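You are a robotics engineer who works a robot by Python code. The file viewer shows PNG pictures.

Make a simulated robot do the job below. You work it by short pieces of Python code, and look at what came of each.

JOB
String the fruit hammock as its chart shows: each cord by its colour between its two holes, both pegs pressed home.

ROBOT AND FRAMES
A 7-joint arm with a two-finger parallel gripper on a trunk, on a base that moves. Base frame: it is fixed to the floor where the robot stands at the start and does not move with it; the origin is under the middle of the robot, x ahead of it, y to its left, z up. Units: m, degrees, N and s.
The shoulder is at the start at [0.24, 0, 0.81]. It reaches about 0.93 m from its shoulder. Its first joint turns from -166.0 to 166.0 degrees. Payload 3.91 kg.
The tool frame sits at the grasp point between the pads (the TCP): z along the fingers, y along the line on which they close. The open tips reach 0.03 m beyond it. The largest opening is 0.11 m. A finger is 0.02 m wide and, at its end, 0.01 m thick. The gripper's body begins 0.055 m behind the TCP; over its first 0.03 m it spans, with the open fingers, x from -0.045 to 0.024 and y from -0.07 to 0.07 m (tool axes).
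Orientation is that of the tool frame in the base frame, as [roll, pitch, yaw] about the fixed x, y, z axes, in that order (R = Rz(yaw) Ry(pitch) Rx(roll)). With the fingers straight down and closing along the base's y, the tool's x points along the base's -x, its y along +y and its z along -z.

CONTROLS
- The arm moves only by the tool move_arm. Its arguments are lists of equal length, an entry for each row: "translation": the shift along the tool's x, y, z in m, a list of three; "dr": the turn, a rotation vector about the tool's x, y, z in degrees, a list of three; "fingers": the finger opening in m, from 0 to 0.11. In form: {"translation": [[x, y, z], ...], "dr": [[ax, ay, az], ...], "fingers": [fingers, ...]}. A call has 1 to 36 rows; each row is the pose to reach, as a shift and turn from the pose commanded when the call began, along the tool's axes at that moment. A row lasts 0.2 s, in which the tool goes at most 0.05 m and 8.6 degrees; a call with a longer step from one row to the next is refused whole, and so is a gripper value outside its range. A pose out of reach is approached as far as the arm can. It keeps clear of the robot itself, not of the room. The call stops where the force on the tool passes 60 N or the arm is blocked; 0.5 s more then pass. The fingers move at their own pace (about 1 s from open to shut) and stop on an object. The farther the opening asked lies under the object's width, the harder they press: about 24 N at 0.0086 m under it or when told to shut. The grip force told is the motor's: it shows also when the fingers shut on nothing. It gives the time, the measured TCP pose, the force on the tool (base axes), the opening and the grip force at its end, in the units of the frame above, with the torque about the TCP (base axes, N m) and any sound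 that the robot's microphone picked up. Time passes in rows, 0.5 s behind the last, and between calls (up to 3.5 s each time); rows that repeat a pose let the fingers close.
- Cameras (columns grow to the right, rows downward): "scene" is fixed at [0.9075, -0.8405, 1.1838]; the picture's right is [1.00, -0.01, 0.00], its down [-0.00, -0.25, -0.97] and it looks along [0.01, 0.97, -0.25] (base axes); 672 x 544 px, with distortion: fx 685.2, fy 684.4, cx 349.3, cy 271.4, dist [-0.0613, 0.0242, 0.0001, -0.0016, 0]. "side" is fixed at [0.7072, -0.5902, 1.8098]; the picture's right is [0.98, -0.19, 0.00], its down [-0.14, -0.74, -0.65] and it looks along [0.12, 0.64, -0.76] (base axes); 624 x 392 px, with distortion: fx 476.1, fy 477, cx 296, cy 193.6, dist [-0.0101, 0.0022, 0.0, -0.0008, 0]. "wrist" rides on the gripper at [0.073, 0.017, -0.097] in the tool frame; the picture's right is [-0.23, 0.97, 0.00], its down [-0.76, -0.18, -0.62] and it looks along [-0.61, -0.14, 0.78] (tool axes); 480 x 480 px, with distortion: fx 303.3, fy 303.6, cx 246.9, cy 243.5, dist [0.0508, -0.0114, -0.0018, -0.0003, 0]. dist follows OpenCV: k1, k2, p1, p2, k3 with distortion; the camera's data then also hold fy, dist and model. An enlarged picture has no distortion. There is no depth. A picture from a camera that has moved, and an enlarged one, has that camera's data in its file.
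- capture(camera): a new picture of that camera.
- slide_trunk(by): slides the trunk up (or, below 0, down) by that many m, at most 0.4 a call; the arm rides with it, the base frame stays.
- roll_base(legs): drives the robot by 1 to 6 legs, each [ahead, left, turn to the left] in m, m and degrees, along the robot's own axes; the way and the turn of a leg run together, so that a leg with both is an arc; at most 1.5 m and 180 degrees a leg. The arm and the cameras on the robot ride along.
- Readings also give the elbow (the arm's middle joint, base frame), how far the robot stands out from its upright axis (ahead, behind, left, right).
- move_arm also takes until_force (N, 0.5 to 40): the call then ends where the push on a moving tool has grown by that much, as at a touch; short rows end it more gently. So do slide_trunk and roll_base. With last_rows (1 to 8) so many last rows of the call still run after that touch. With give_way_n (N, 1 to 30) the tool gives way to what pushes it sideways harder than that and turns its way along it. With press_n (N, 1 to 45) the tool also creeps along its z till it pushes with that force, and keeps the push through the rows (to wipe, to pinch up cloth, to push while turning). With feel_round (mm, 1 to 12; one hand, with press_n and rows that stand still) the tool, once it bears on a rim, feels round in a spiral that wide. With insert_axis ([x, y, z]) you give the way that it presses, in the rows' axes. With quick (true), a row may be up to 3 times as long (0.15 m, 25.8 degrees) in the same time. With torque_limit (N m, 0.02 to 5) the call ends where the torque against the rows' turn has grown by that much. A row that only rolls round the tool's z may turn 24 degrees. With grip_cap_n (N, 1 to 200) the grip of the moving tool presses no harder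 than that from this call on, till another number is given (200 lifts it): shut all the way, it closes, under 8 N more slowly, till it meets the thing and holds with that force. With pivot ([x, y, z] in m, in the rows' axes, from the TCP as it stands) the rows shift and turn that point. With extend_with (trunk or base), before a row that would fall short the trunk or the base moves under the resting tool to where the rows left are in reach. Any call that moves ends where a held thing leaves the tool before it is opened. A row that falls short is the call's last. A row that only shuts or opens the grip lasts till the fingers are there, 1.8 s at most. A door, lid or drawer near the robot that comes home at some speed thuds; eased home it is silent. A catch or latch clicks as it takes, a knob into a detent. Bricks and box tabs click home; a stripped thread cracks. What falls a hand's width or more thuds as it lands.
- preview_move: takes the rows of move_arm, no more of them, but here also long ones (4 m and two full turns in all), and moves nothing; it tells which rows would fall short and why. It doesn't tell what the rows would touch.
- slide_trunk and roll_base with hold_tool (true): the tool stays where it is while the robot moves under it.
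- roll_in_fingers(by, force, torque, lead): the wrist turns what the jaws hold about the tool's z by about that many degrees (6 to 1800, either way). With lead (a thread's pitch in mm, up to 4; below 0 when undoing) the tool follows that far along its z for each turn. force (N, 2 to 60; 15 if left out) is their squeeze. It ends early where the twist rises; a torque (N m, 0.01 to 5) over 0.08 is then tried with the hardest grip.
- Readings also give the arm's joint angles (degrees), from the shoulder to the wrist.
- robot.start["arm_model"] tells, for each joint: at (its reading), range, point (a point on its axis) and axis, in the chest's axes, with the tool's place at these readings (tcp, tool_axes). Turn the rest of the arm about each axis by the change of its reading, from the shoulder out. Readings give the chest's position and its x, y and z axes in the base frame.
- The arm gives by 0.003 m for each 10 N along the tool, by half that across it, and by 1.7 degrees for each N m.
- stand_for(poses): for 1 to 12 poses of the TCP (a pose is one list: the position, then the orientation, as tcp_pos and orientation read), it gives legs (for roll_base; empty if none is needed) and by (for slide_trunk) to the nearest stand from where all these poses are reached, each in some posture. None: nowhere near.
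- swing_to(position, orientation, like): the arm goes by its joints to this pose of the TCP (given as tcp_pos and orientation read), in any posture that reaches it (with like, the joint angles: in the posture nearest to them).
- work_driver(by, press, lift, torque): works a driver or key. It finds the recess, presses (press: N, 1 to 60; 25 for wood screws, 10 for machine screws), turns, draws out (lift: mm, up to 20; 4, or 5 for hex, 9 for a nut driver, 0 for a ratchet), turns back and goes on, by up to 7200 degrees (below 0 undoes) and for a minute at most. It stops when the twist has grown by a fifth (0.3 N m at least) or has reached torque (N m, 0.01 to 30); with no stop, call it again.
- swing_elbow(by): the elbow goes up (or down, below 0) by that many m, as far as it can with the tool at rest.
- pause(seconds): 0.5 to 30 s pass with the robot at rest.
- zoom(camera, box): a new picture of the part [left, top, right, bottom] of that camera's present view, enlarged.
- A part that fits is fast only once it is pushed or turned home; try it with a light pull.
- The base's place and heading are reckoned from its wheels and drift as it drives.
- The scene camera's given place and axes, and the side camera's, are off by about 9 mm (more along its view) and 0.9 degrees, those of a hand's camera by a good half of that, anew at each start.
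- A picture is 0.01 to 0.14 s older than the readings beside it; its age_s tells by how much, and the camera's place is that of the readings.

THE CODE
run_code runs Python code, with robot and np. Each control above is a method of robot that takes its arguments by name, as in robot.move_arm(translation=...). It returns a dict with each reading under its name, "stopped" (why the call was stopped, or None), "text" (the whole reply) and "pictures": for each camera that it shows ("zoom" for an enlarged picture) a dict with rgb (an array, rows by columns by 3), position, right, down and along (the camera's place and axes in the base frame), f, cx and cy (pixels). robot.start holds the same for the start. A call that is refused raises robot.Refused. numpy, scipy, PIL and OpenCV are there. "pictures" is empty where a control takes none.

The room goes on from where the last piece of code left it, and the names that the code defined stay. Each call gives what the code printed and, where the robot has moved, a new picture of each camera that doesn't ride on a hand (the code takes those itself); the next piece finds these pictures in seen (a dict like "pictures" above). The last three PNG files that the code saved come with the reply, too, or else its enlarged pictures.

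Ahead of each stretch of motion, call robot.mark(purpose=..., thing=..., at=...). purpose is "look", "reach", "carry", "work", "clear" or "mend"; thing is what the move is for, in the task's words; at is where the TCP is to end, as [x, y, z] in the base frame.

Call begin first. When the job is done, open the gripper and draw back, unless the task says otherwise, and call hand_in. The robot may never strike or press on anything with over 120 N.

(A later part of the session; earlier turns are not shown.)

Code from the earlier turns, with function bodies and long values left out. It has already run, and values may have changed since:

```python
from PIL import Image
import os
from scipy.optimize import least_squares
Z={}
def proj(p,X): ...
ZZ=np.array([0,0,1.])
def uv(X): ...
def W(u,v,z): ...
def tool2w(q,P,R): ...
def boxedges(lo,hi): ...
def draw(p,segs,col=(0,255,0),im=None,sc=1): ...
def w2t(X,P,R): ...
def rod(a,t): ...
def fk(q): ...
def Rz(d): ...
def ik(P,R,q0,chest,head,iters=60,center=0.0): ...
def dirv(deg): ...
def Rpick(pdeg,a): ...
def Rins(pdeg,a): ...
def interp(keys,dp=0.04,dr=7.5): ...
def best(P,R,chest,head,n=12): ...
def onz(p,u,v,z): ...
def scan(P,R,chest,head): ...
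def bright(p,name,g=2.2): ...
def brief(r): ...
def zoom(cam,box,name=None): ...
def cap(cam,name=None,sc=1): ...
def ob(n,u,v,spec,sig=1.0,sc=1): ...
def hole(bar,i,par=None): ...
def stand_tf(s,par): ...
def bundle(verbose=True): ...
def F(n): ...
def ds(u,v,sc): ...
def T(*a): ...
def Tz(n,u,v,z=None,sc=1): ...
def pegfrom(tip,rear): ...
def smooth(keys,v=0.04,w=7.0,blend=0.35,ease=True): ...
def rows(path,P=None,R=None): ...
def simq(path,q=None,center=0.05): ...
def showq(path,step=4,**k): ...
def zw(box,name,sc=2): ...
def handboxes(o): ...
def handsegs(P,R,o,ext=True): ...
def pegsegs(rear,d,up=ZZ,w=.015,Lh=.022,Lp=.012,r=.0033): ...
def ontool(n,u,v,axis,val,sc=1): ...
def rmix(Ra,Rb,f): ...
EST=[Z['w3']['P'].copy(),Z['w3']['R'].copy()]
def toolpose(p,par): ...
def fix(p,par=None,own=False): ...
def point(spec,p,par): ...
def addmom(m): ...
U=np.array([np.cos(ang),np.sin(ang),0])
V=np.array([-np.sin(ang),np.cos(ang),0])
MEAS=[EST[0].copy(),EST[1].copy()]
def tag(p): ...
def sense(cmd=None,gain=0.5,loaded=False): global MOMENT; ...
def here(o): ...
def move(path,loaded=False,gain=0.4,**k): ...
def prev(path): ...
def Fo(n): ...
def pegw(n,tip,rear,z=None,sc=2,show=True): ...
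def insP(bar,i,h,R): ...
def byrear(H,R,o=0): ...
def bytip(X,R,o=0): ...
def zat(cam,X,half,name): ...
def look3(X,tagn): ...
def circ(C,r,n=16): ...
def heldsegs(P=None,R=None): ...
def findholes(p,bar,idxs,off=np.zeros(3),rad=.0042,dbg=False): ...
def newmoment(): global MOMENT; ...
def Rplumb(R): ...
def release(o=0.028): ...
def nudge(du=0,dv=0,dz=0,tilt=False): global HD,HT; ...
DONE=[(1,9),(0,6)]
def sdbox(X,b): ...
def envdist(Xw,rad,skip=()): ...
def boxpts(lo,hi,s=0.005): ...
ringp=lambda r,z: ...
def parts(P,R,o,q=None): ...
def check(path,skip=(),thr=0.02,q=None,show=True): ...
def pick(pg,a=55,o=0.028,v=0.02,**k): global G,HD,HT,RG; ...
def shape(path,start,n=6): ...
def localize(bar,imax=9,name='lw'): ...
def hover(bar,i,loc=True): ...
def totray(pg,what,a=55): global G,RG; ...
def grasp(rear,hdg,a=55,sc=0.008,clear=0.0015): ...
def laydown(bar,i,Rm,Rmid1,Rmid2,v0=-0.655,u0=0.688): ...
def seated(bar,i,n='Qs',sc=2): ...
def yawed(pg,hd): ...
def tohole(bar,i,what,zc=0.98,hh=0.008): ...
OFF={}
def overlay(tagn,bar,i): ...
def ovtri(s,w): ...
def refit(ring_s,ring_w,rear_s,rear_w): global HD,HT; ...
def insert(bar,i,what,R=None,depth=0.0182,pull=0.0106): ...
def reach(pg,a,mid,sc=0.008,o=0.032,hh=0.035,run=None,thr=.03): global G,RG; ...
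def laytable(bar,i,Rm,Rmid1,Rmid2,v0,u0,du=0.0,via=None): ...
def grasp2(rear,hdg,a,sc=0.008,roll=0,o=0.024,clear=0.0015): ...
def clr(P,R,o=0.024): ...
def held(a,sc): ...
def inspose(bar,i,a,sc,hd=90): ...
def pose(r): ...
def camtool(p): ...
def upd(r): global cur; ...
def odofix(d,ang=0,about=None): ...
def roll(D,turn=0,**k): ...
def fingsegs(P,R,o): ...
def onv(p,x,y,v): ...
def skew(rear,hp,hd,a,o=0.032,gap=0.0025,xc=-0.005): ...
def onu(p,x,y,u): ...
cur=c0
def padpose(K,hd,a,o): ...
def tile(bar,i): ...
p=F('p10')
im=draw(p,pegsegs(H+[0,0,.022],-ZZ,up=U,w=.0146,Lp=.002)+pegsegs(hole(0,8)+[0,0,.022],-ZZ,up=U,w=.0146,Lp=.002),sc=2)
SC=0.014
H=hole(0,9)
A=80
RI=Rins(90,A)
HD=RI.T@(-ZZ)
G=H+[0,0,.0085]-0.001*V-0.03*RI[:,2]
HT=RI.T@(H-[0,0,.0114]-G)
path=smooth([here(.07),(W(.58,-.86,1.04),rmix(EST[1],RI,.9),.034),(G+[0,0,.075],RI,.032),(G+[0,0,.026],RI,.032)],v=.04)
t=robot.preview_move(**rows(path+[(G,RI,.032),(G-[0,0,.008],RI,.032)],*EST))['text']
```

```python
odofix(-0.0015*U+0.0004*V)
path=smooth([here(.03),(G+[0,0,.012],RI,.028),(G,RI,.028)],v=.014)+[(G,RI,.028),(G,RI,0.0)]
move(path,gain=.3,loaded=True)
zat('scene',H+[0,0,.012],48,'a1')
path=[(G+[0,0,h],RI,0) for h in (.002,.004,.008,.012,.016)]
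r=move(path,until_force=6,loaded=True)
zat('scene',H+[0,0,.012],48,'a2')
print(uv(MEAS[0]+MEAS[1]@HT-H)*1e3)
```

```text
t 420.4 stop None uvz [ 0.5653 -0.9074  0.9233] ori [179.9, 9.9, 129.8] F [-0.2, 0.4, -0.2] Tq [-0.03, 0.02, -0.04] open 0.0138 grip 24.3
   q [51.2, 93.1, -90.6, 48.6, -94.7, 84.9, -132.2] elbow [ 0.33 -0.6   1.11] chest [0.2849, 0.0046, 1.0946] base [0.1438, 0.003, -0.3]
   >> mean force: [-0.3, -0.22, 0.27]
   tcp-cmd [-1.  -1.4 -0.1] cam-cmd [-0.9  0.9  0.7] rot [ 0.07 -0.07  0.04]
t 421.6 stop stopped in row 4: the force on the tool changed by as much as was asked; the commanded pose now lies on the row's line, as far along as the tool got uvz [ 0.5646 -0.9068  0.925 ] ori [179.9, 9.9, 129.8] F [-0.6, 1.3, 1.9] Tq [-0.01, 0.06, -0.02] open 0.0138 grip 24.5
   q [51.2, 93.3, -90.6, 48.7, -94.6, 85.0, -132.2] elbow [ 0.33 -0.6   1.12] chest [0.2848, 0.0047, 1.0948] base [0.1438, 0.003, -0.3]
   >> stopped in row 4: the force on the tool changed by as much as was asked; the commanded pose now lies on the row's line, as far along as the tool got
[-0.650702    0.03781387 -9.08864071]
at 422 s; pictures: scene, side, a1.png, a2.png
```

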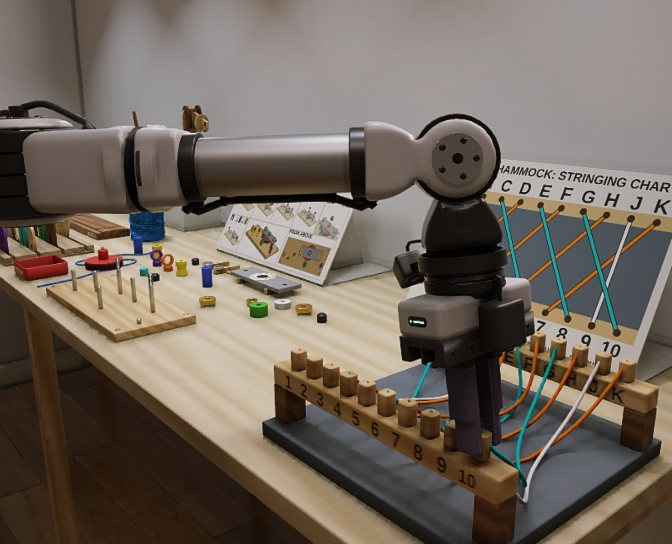

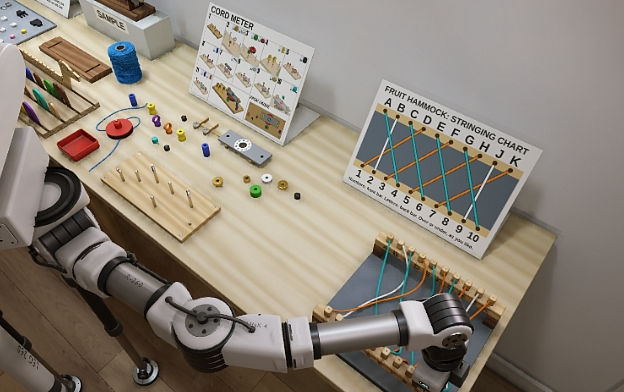

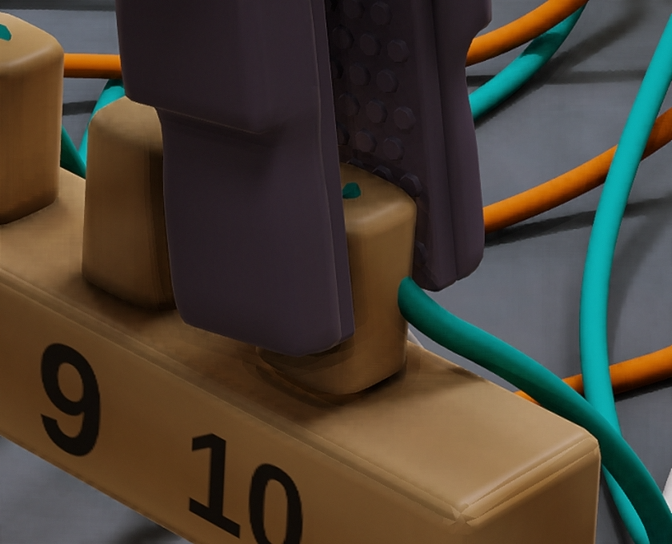

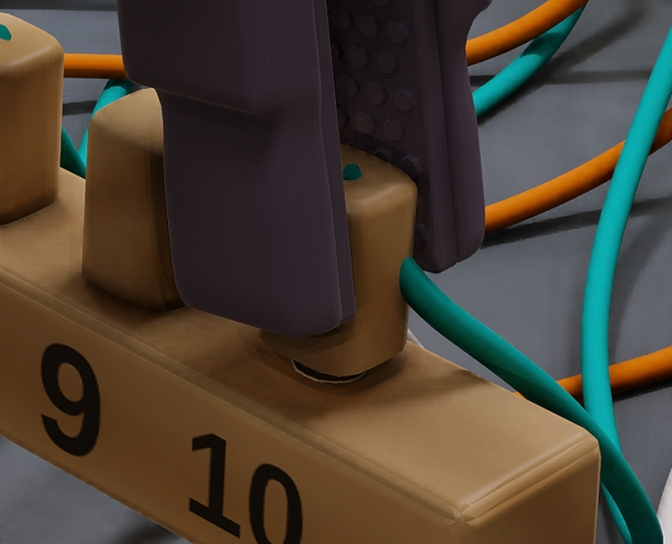

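```python
robot.mark(purpose='mend',thing='teal cord 10-G, lift loose peg clear of 10',at=(G+[0,0,.018]).round(3).tolist())
P0=EST[0].copy()
path=[(P0+[0,0,h],EST[1].copy(),0) for h in (.003,.007,.011,.015,.017)]
r=move(path,until_force=18,gain=.5)
hover(0,9,loc=False)
```

```text
t 423.0 stop None uvz [ 0.5664 -0.9059  0.941 ] ori [180.0, 10.1, 129.9] F [0.7, -0.8, 0.2] Tq [0.0, -0.02, -0.03] open 0.0138 grip 23.7
   q [51.0, 94.5, -90.1, 48.1, -94.0, 86.1, -132.6] elbow [ 0.33 -0.61  1.12] chest [0.2849, 0.0046, 1.0947] base [0.1438, 0.003, -0.3]
    heard pop
   >> heard: pop
   tcp-cmd [ 0.8  0.1 -1.8] cam-cmd [ 0.2  1.6 -1.3] rot [-0.08 -0.02 -0.01]
tip-hole mm [-0.39  0.44  7.14] axis [ 0.001  0.    -1.   ]
at 423 s; pictures: scene, side, Qd.png, ov.png
```

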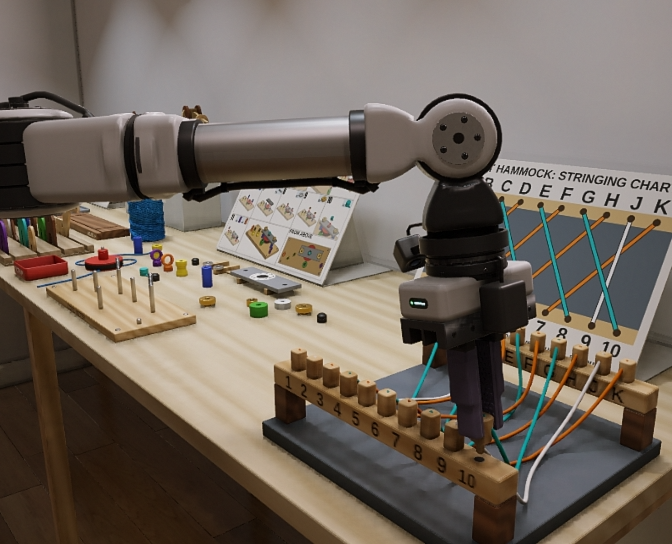

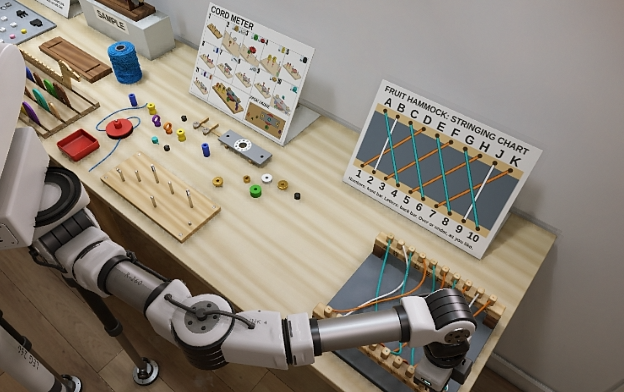

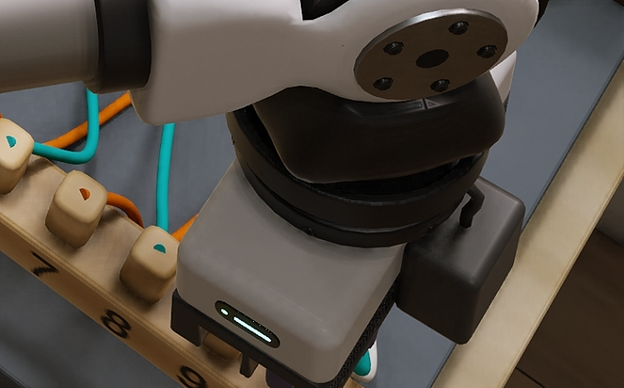

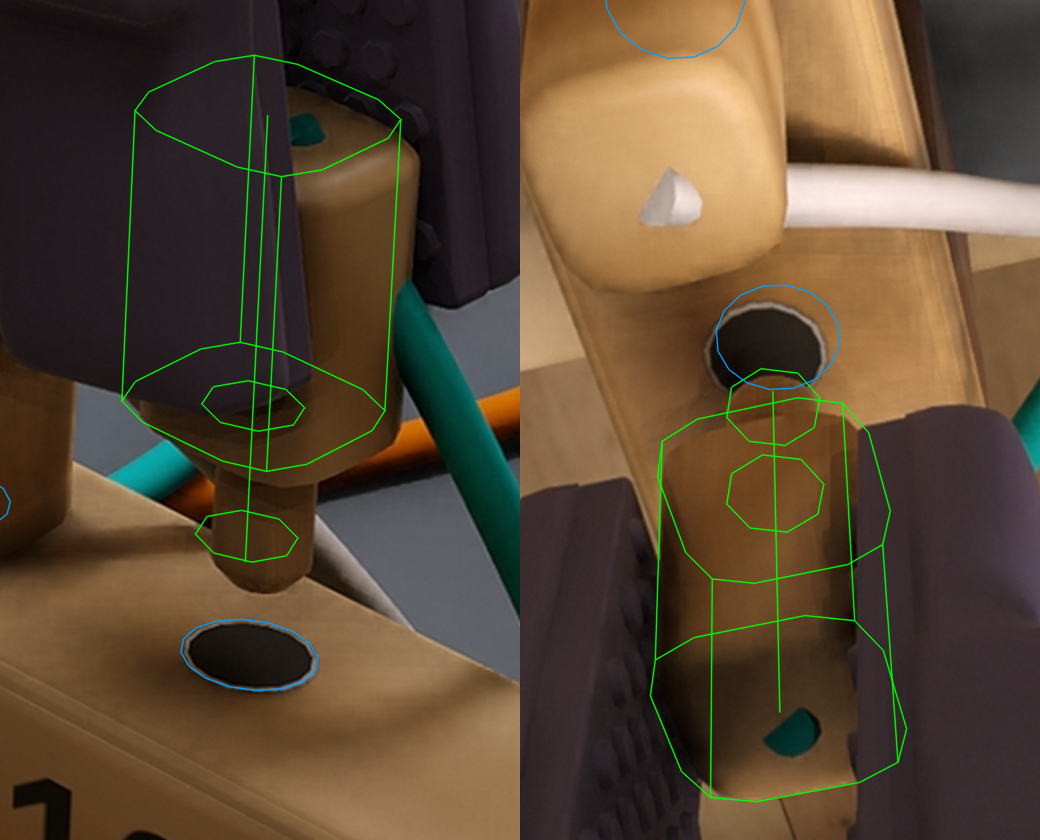

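```python
def px(n,x,y): return np.array(ds(x+OFF[n][0],y+OFF[n][1],2))
hw_=px('Qw',765,351);rs=px('Qs',264.5,559);pw0=F('Qw');ps0=F('Qs');ring=MEAS[0]+MEAS[1]@(HT-.002*HD)
def res(d): return np.r_[proj(pw0,H-d)[0]-hw_,proj(ps0,ring+d)[0]-rs]
s=least_squares(res,np.zeros(3),x_scale=1e-3);print(uv(s.x)*1e3,s.fun.round(1))
EST[0]=EST[0]+s.x;MEAS[0]=MEAS[0]+s.x
hover(0,9,loc=False)
```

```text
[ 1.04598327 -0.62577594 -1.99626958] [-1.3 -0.8 -1.4  0.4]
tip-hole mm [ 0.66 -0.19  5.14] axis [ 0.001  0.    -1.   ]
at 423 s; pictures: Qd.png, ov.png
```

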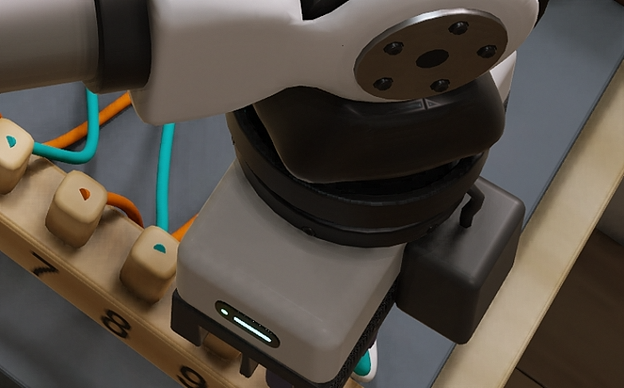

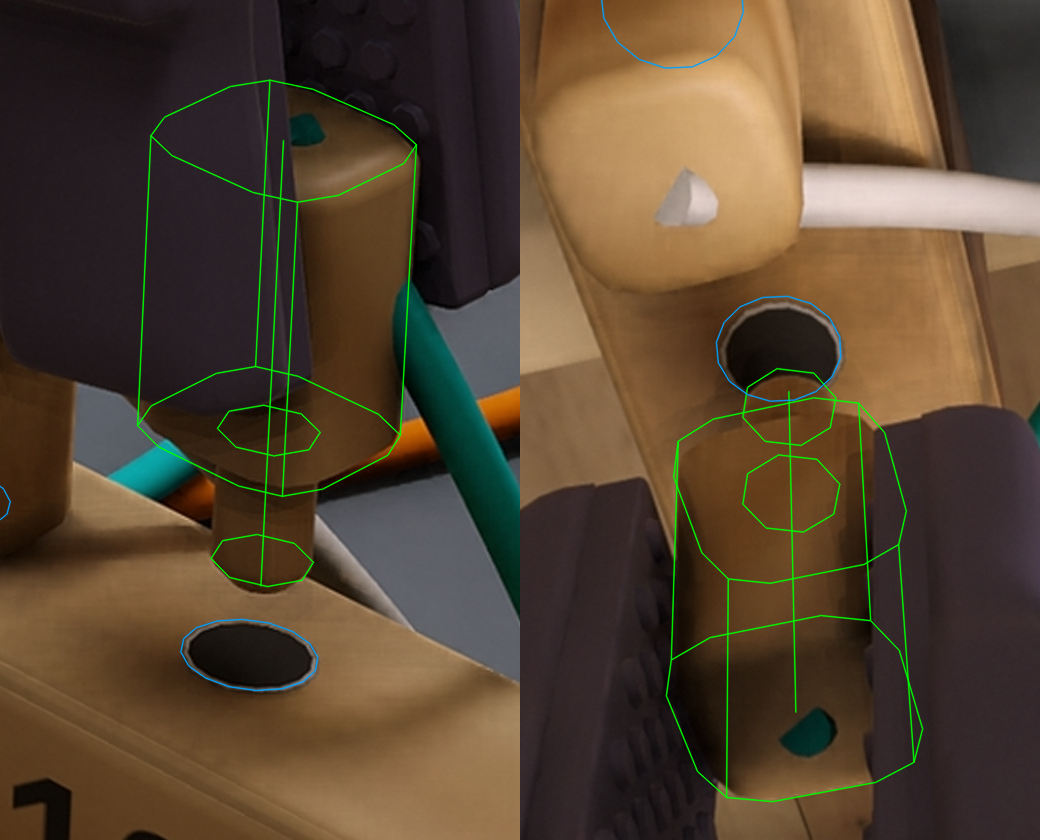

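```python
nudge(0,0,0.4)
r=insert(0,9,'teal cord 10-G, peg into 10',depth=0.018,pull=0.0111)
```

```text
rows 1 close: finger-barF 5mm@0, finger-peg0_9 8mm@0
  q end [  51.   93.  -91.   48.  -94.   85. -132.] min margins [113.  31.  56.  46.  70.  30.  40.] max err 0.0 max step 0 elbow end [ 0.32 -0.6   1.11]
t 425.4 stop None uvz [ 0.5655 -0.9051  0.9219] ori [180.0, 10.0, 129.9] F [-0.2, 0.1, -3.9] Tq [0.05, 0.0, -0.03] open 0.0137 grip 24.4
   q [51.3, 93.1, -90.8, 48.7, -94.5, 84.8, -132.2] elbow [ 0.33 -0.61  1.11] chest [0.2852, 0.0045, 1.0945] base [0.1438, 0.003, -0.3]
    heard snap
   >> mean force: [-0.3, -0.01, -3.52] | heard: snap
   tcp-cmd [-0.8  0.9 -1.4] cam-cmd [-0.6 -0.  -1.1] rot [0.09 0.06 0.12]
tip-hole mm [ -0.75   0.52 -12.36] F [-0.2  0.2 -3.5]
at 425 s; pictures: scene, side, Qs.png
```

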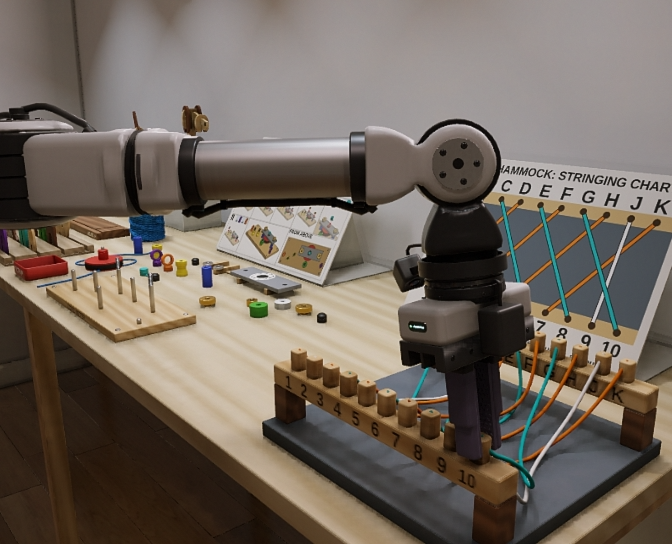

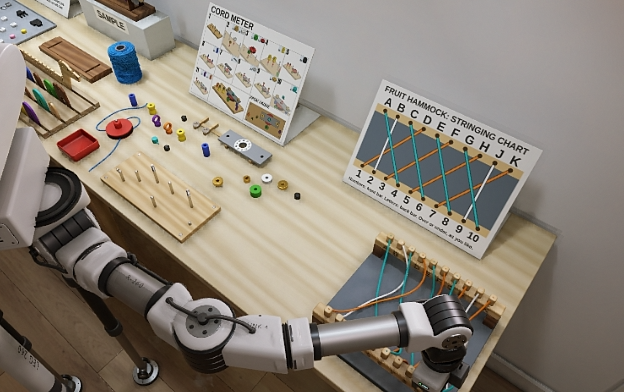

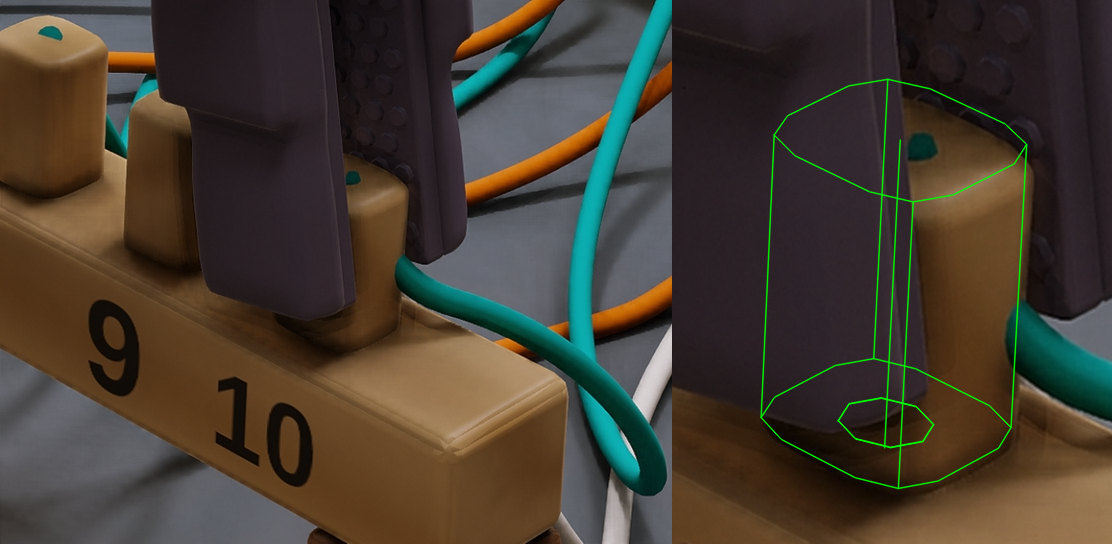

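```python
pre,k0=release(.028)
Pend=W(.58,-.66,1.10)
path=smooth([k0,(EST[0]+[0,0,.08],EST[1],.03),(Pend,Rpick(80,-12),.07)],v=0.042,w=7.8);check(path,thr=.04)
robot.mark(purpose='clear',thing='fruit hammock',at=Pend.round(3).tolist())
move(pre+path)
tl=[]
for bar in (0,1):
    row=[tile(bar,i) for i in range(10)];tl+=[np.hstack(row[:5]),np.hstack(row[5:])]
os.remove('tmp.png')
Image.fromarray(np.vstack(tl)).save('seat.png')
zoom('scene',[265,290,672,544],'f2');zw([0,0,480,480],'w')
```

```text
rows 10 close: finger-peg0_10 8mm@0, finger-peg0_9 14mm@0, finger-barF 26mm@0
  q end [ 66. 111. -77.  99. -79. 100. -84.] min margins [98. 13. 57. 44. 70. 15. 38.] max err 0.0 max step 12.0 elbow end [ 0.24 -0.57  1.23]
t 429.8 stop None uvz [ 0.578  -0.6593  1.1003] ori [-179.8, 12.3, 119.6] F [-0.5, -0.1, 0.6] Tq [0.01, 0.01, -0.01] open 0.0701 grip 0.0
   q [66.4, 111.0, -76.5, 99.8, -79.0, 100.5, -84.0] elbow [ 0.24 -0.57  1.23] chest [0.2849, 0.0047, 1.0946] base [0.1438, 0.003, -0.3]
   tcp-cmd [-2.   0.7  0.3] cam-cmd [-1.3  1.6  0.4] rot [-0.25  0.19 -0.18]
at 430 s; pictures: scene, side, seat.png, f2.png, w.png
```

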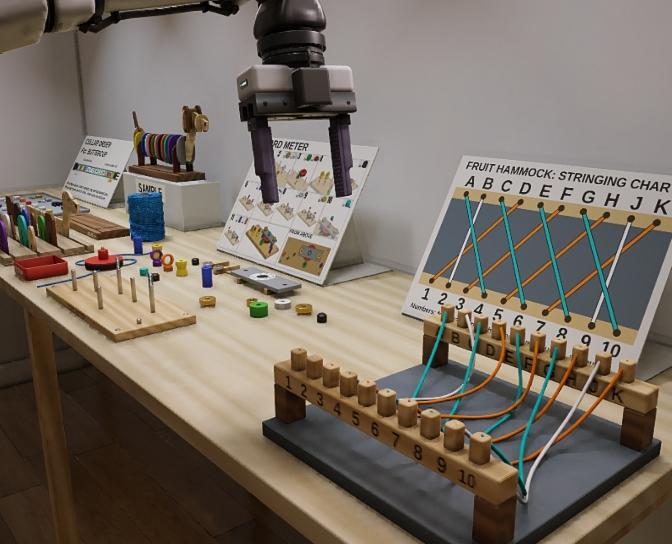

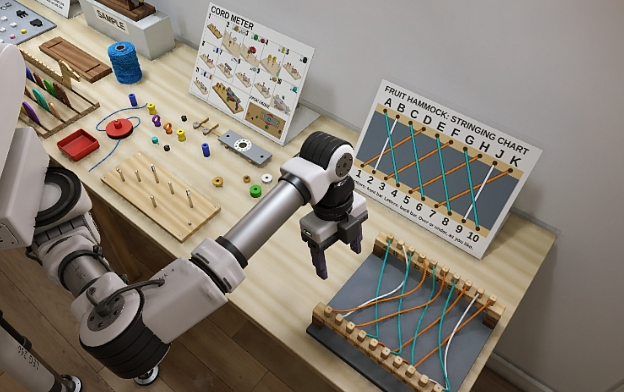

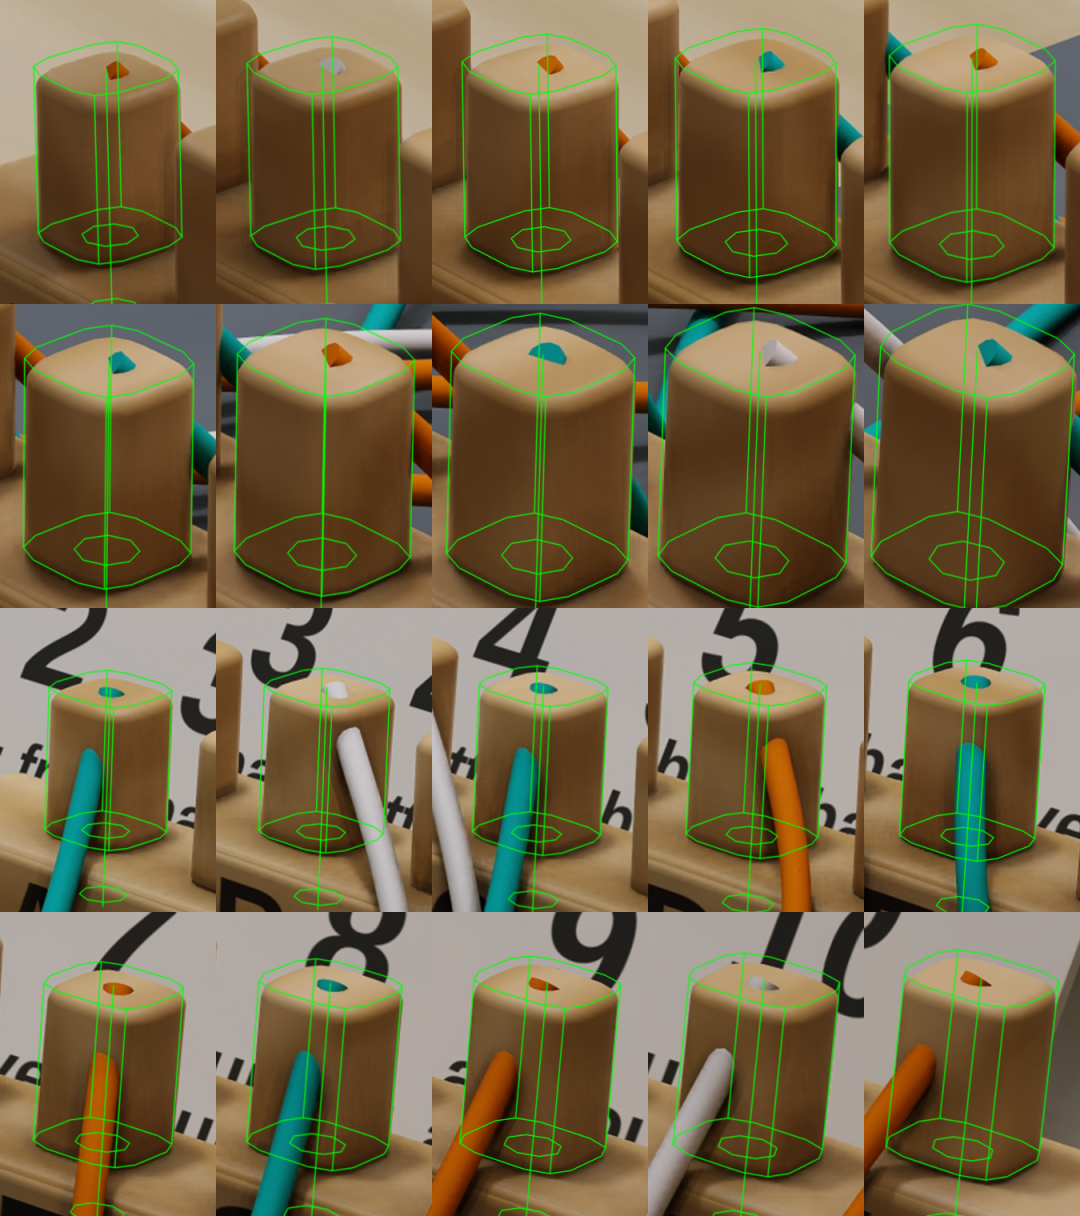

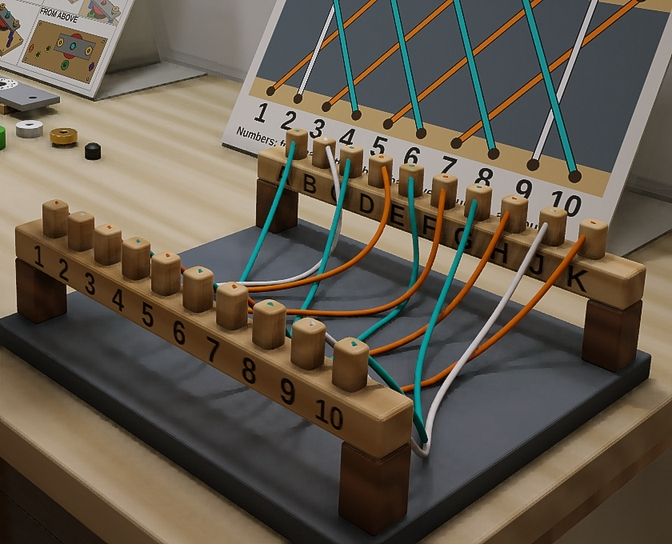

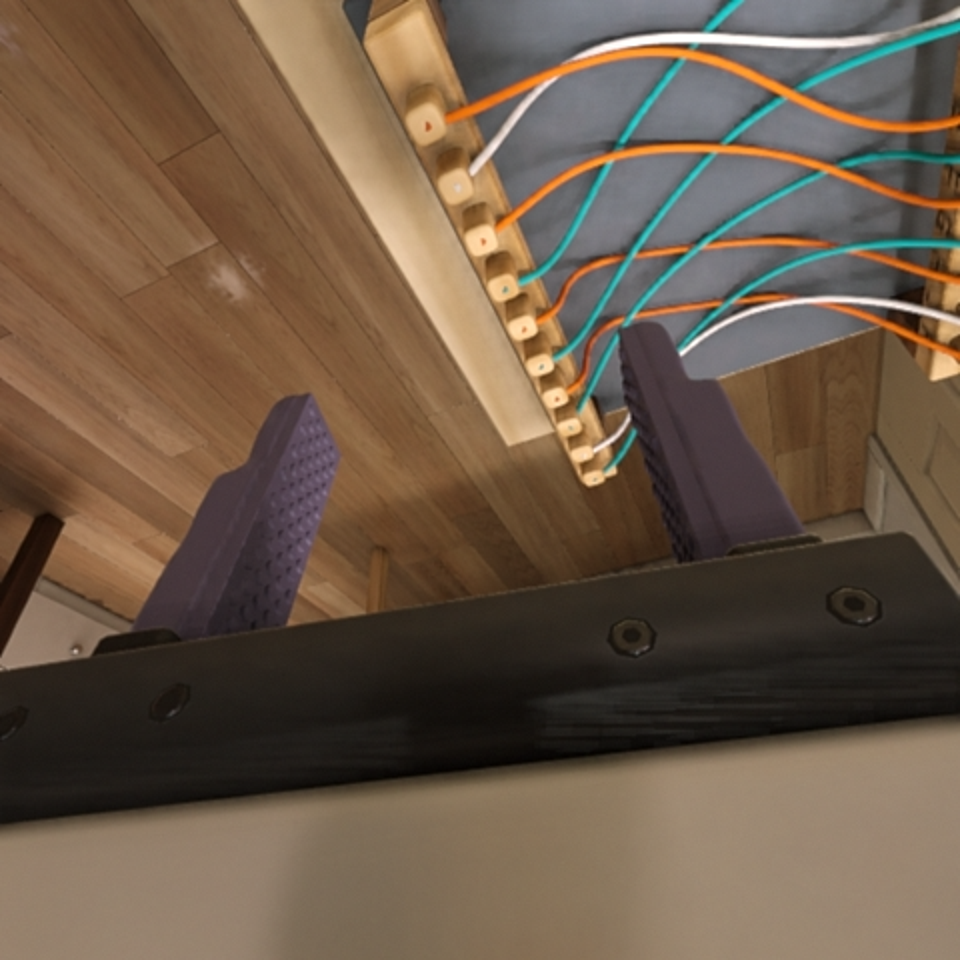

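Request:
hand_in()

```text
Handed in.
```

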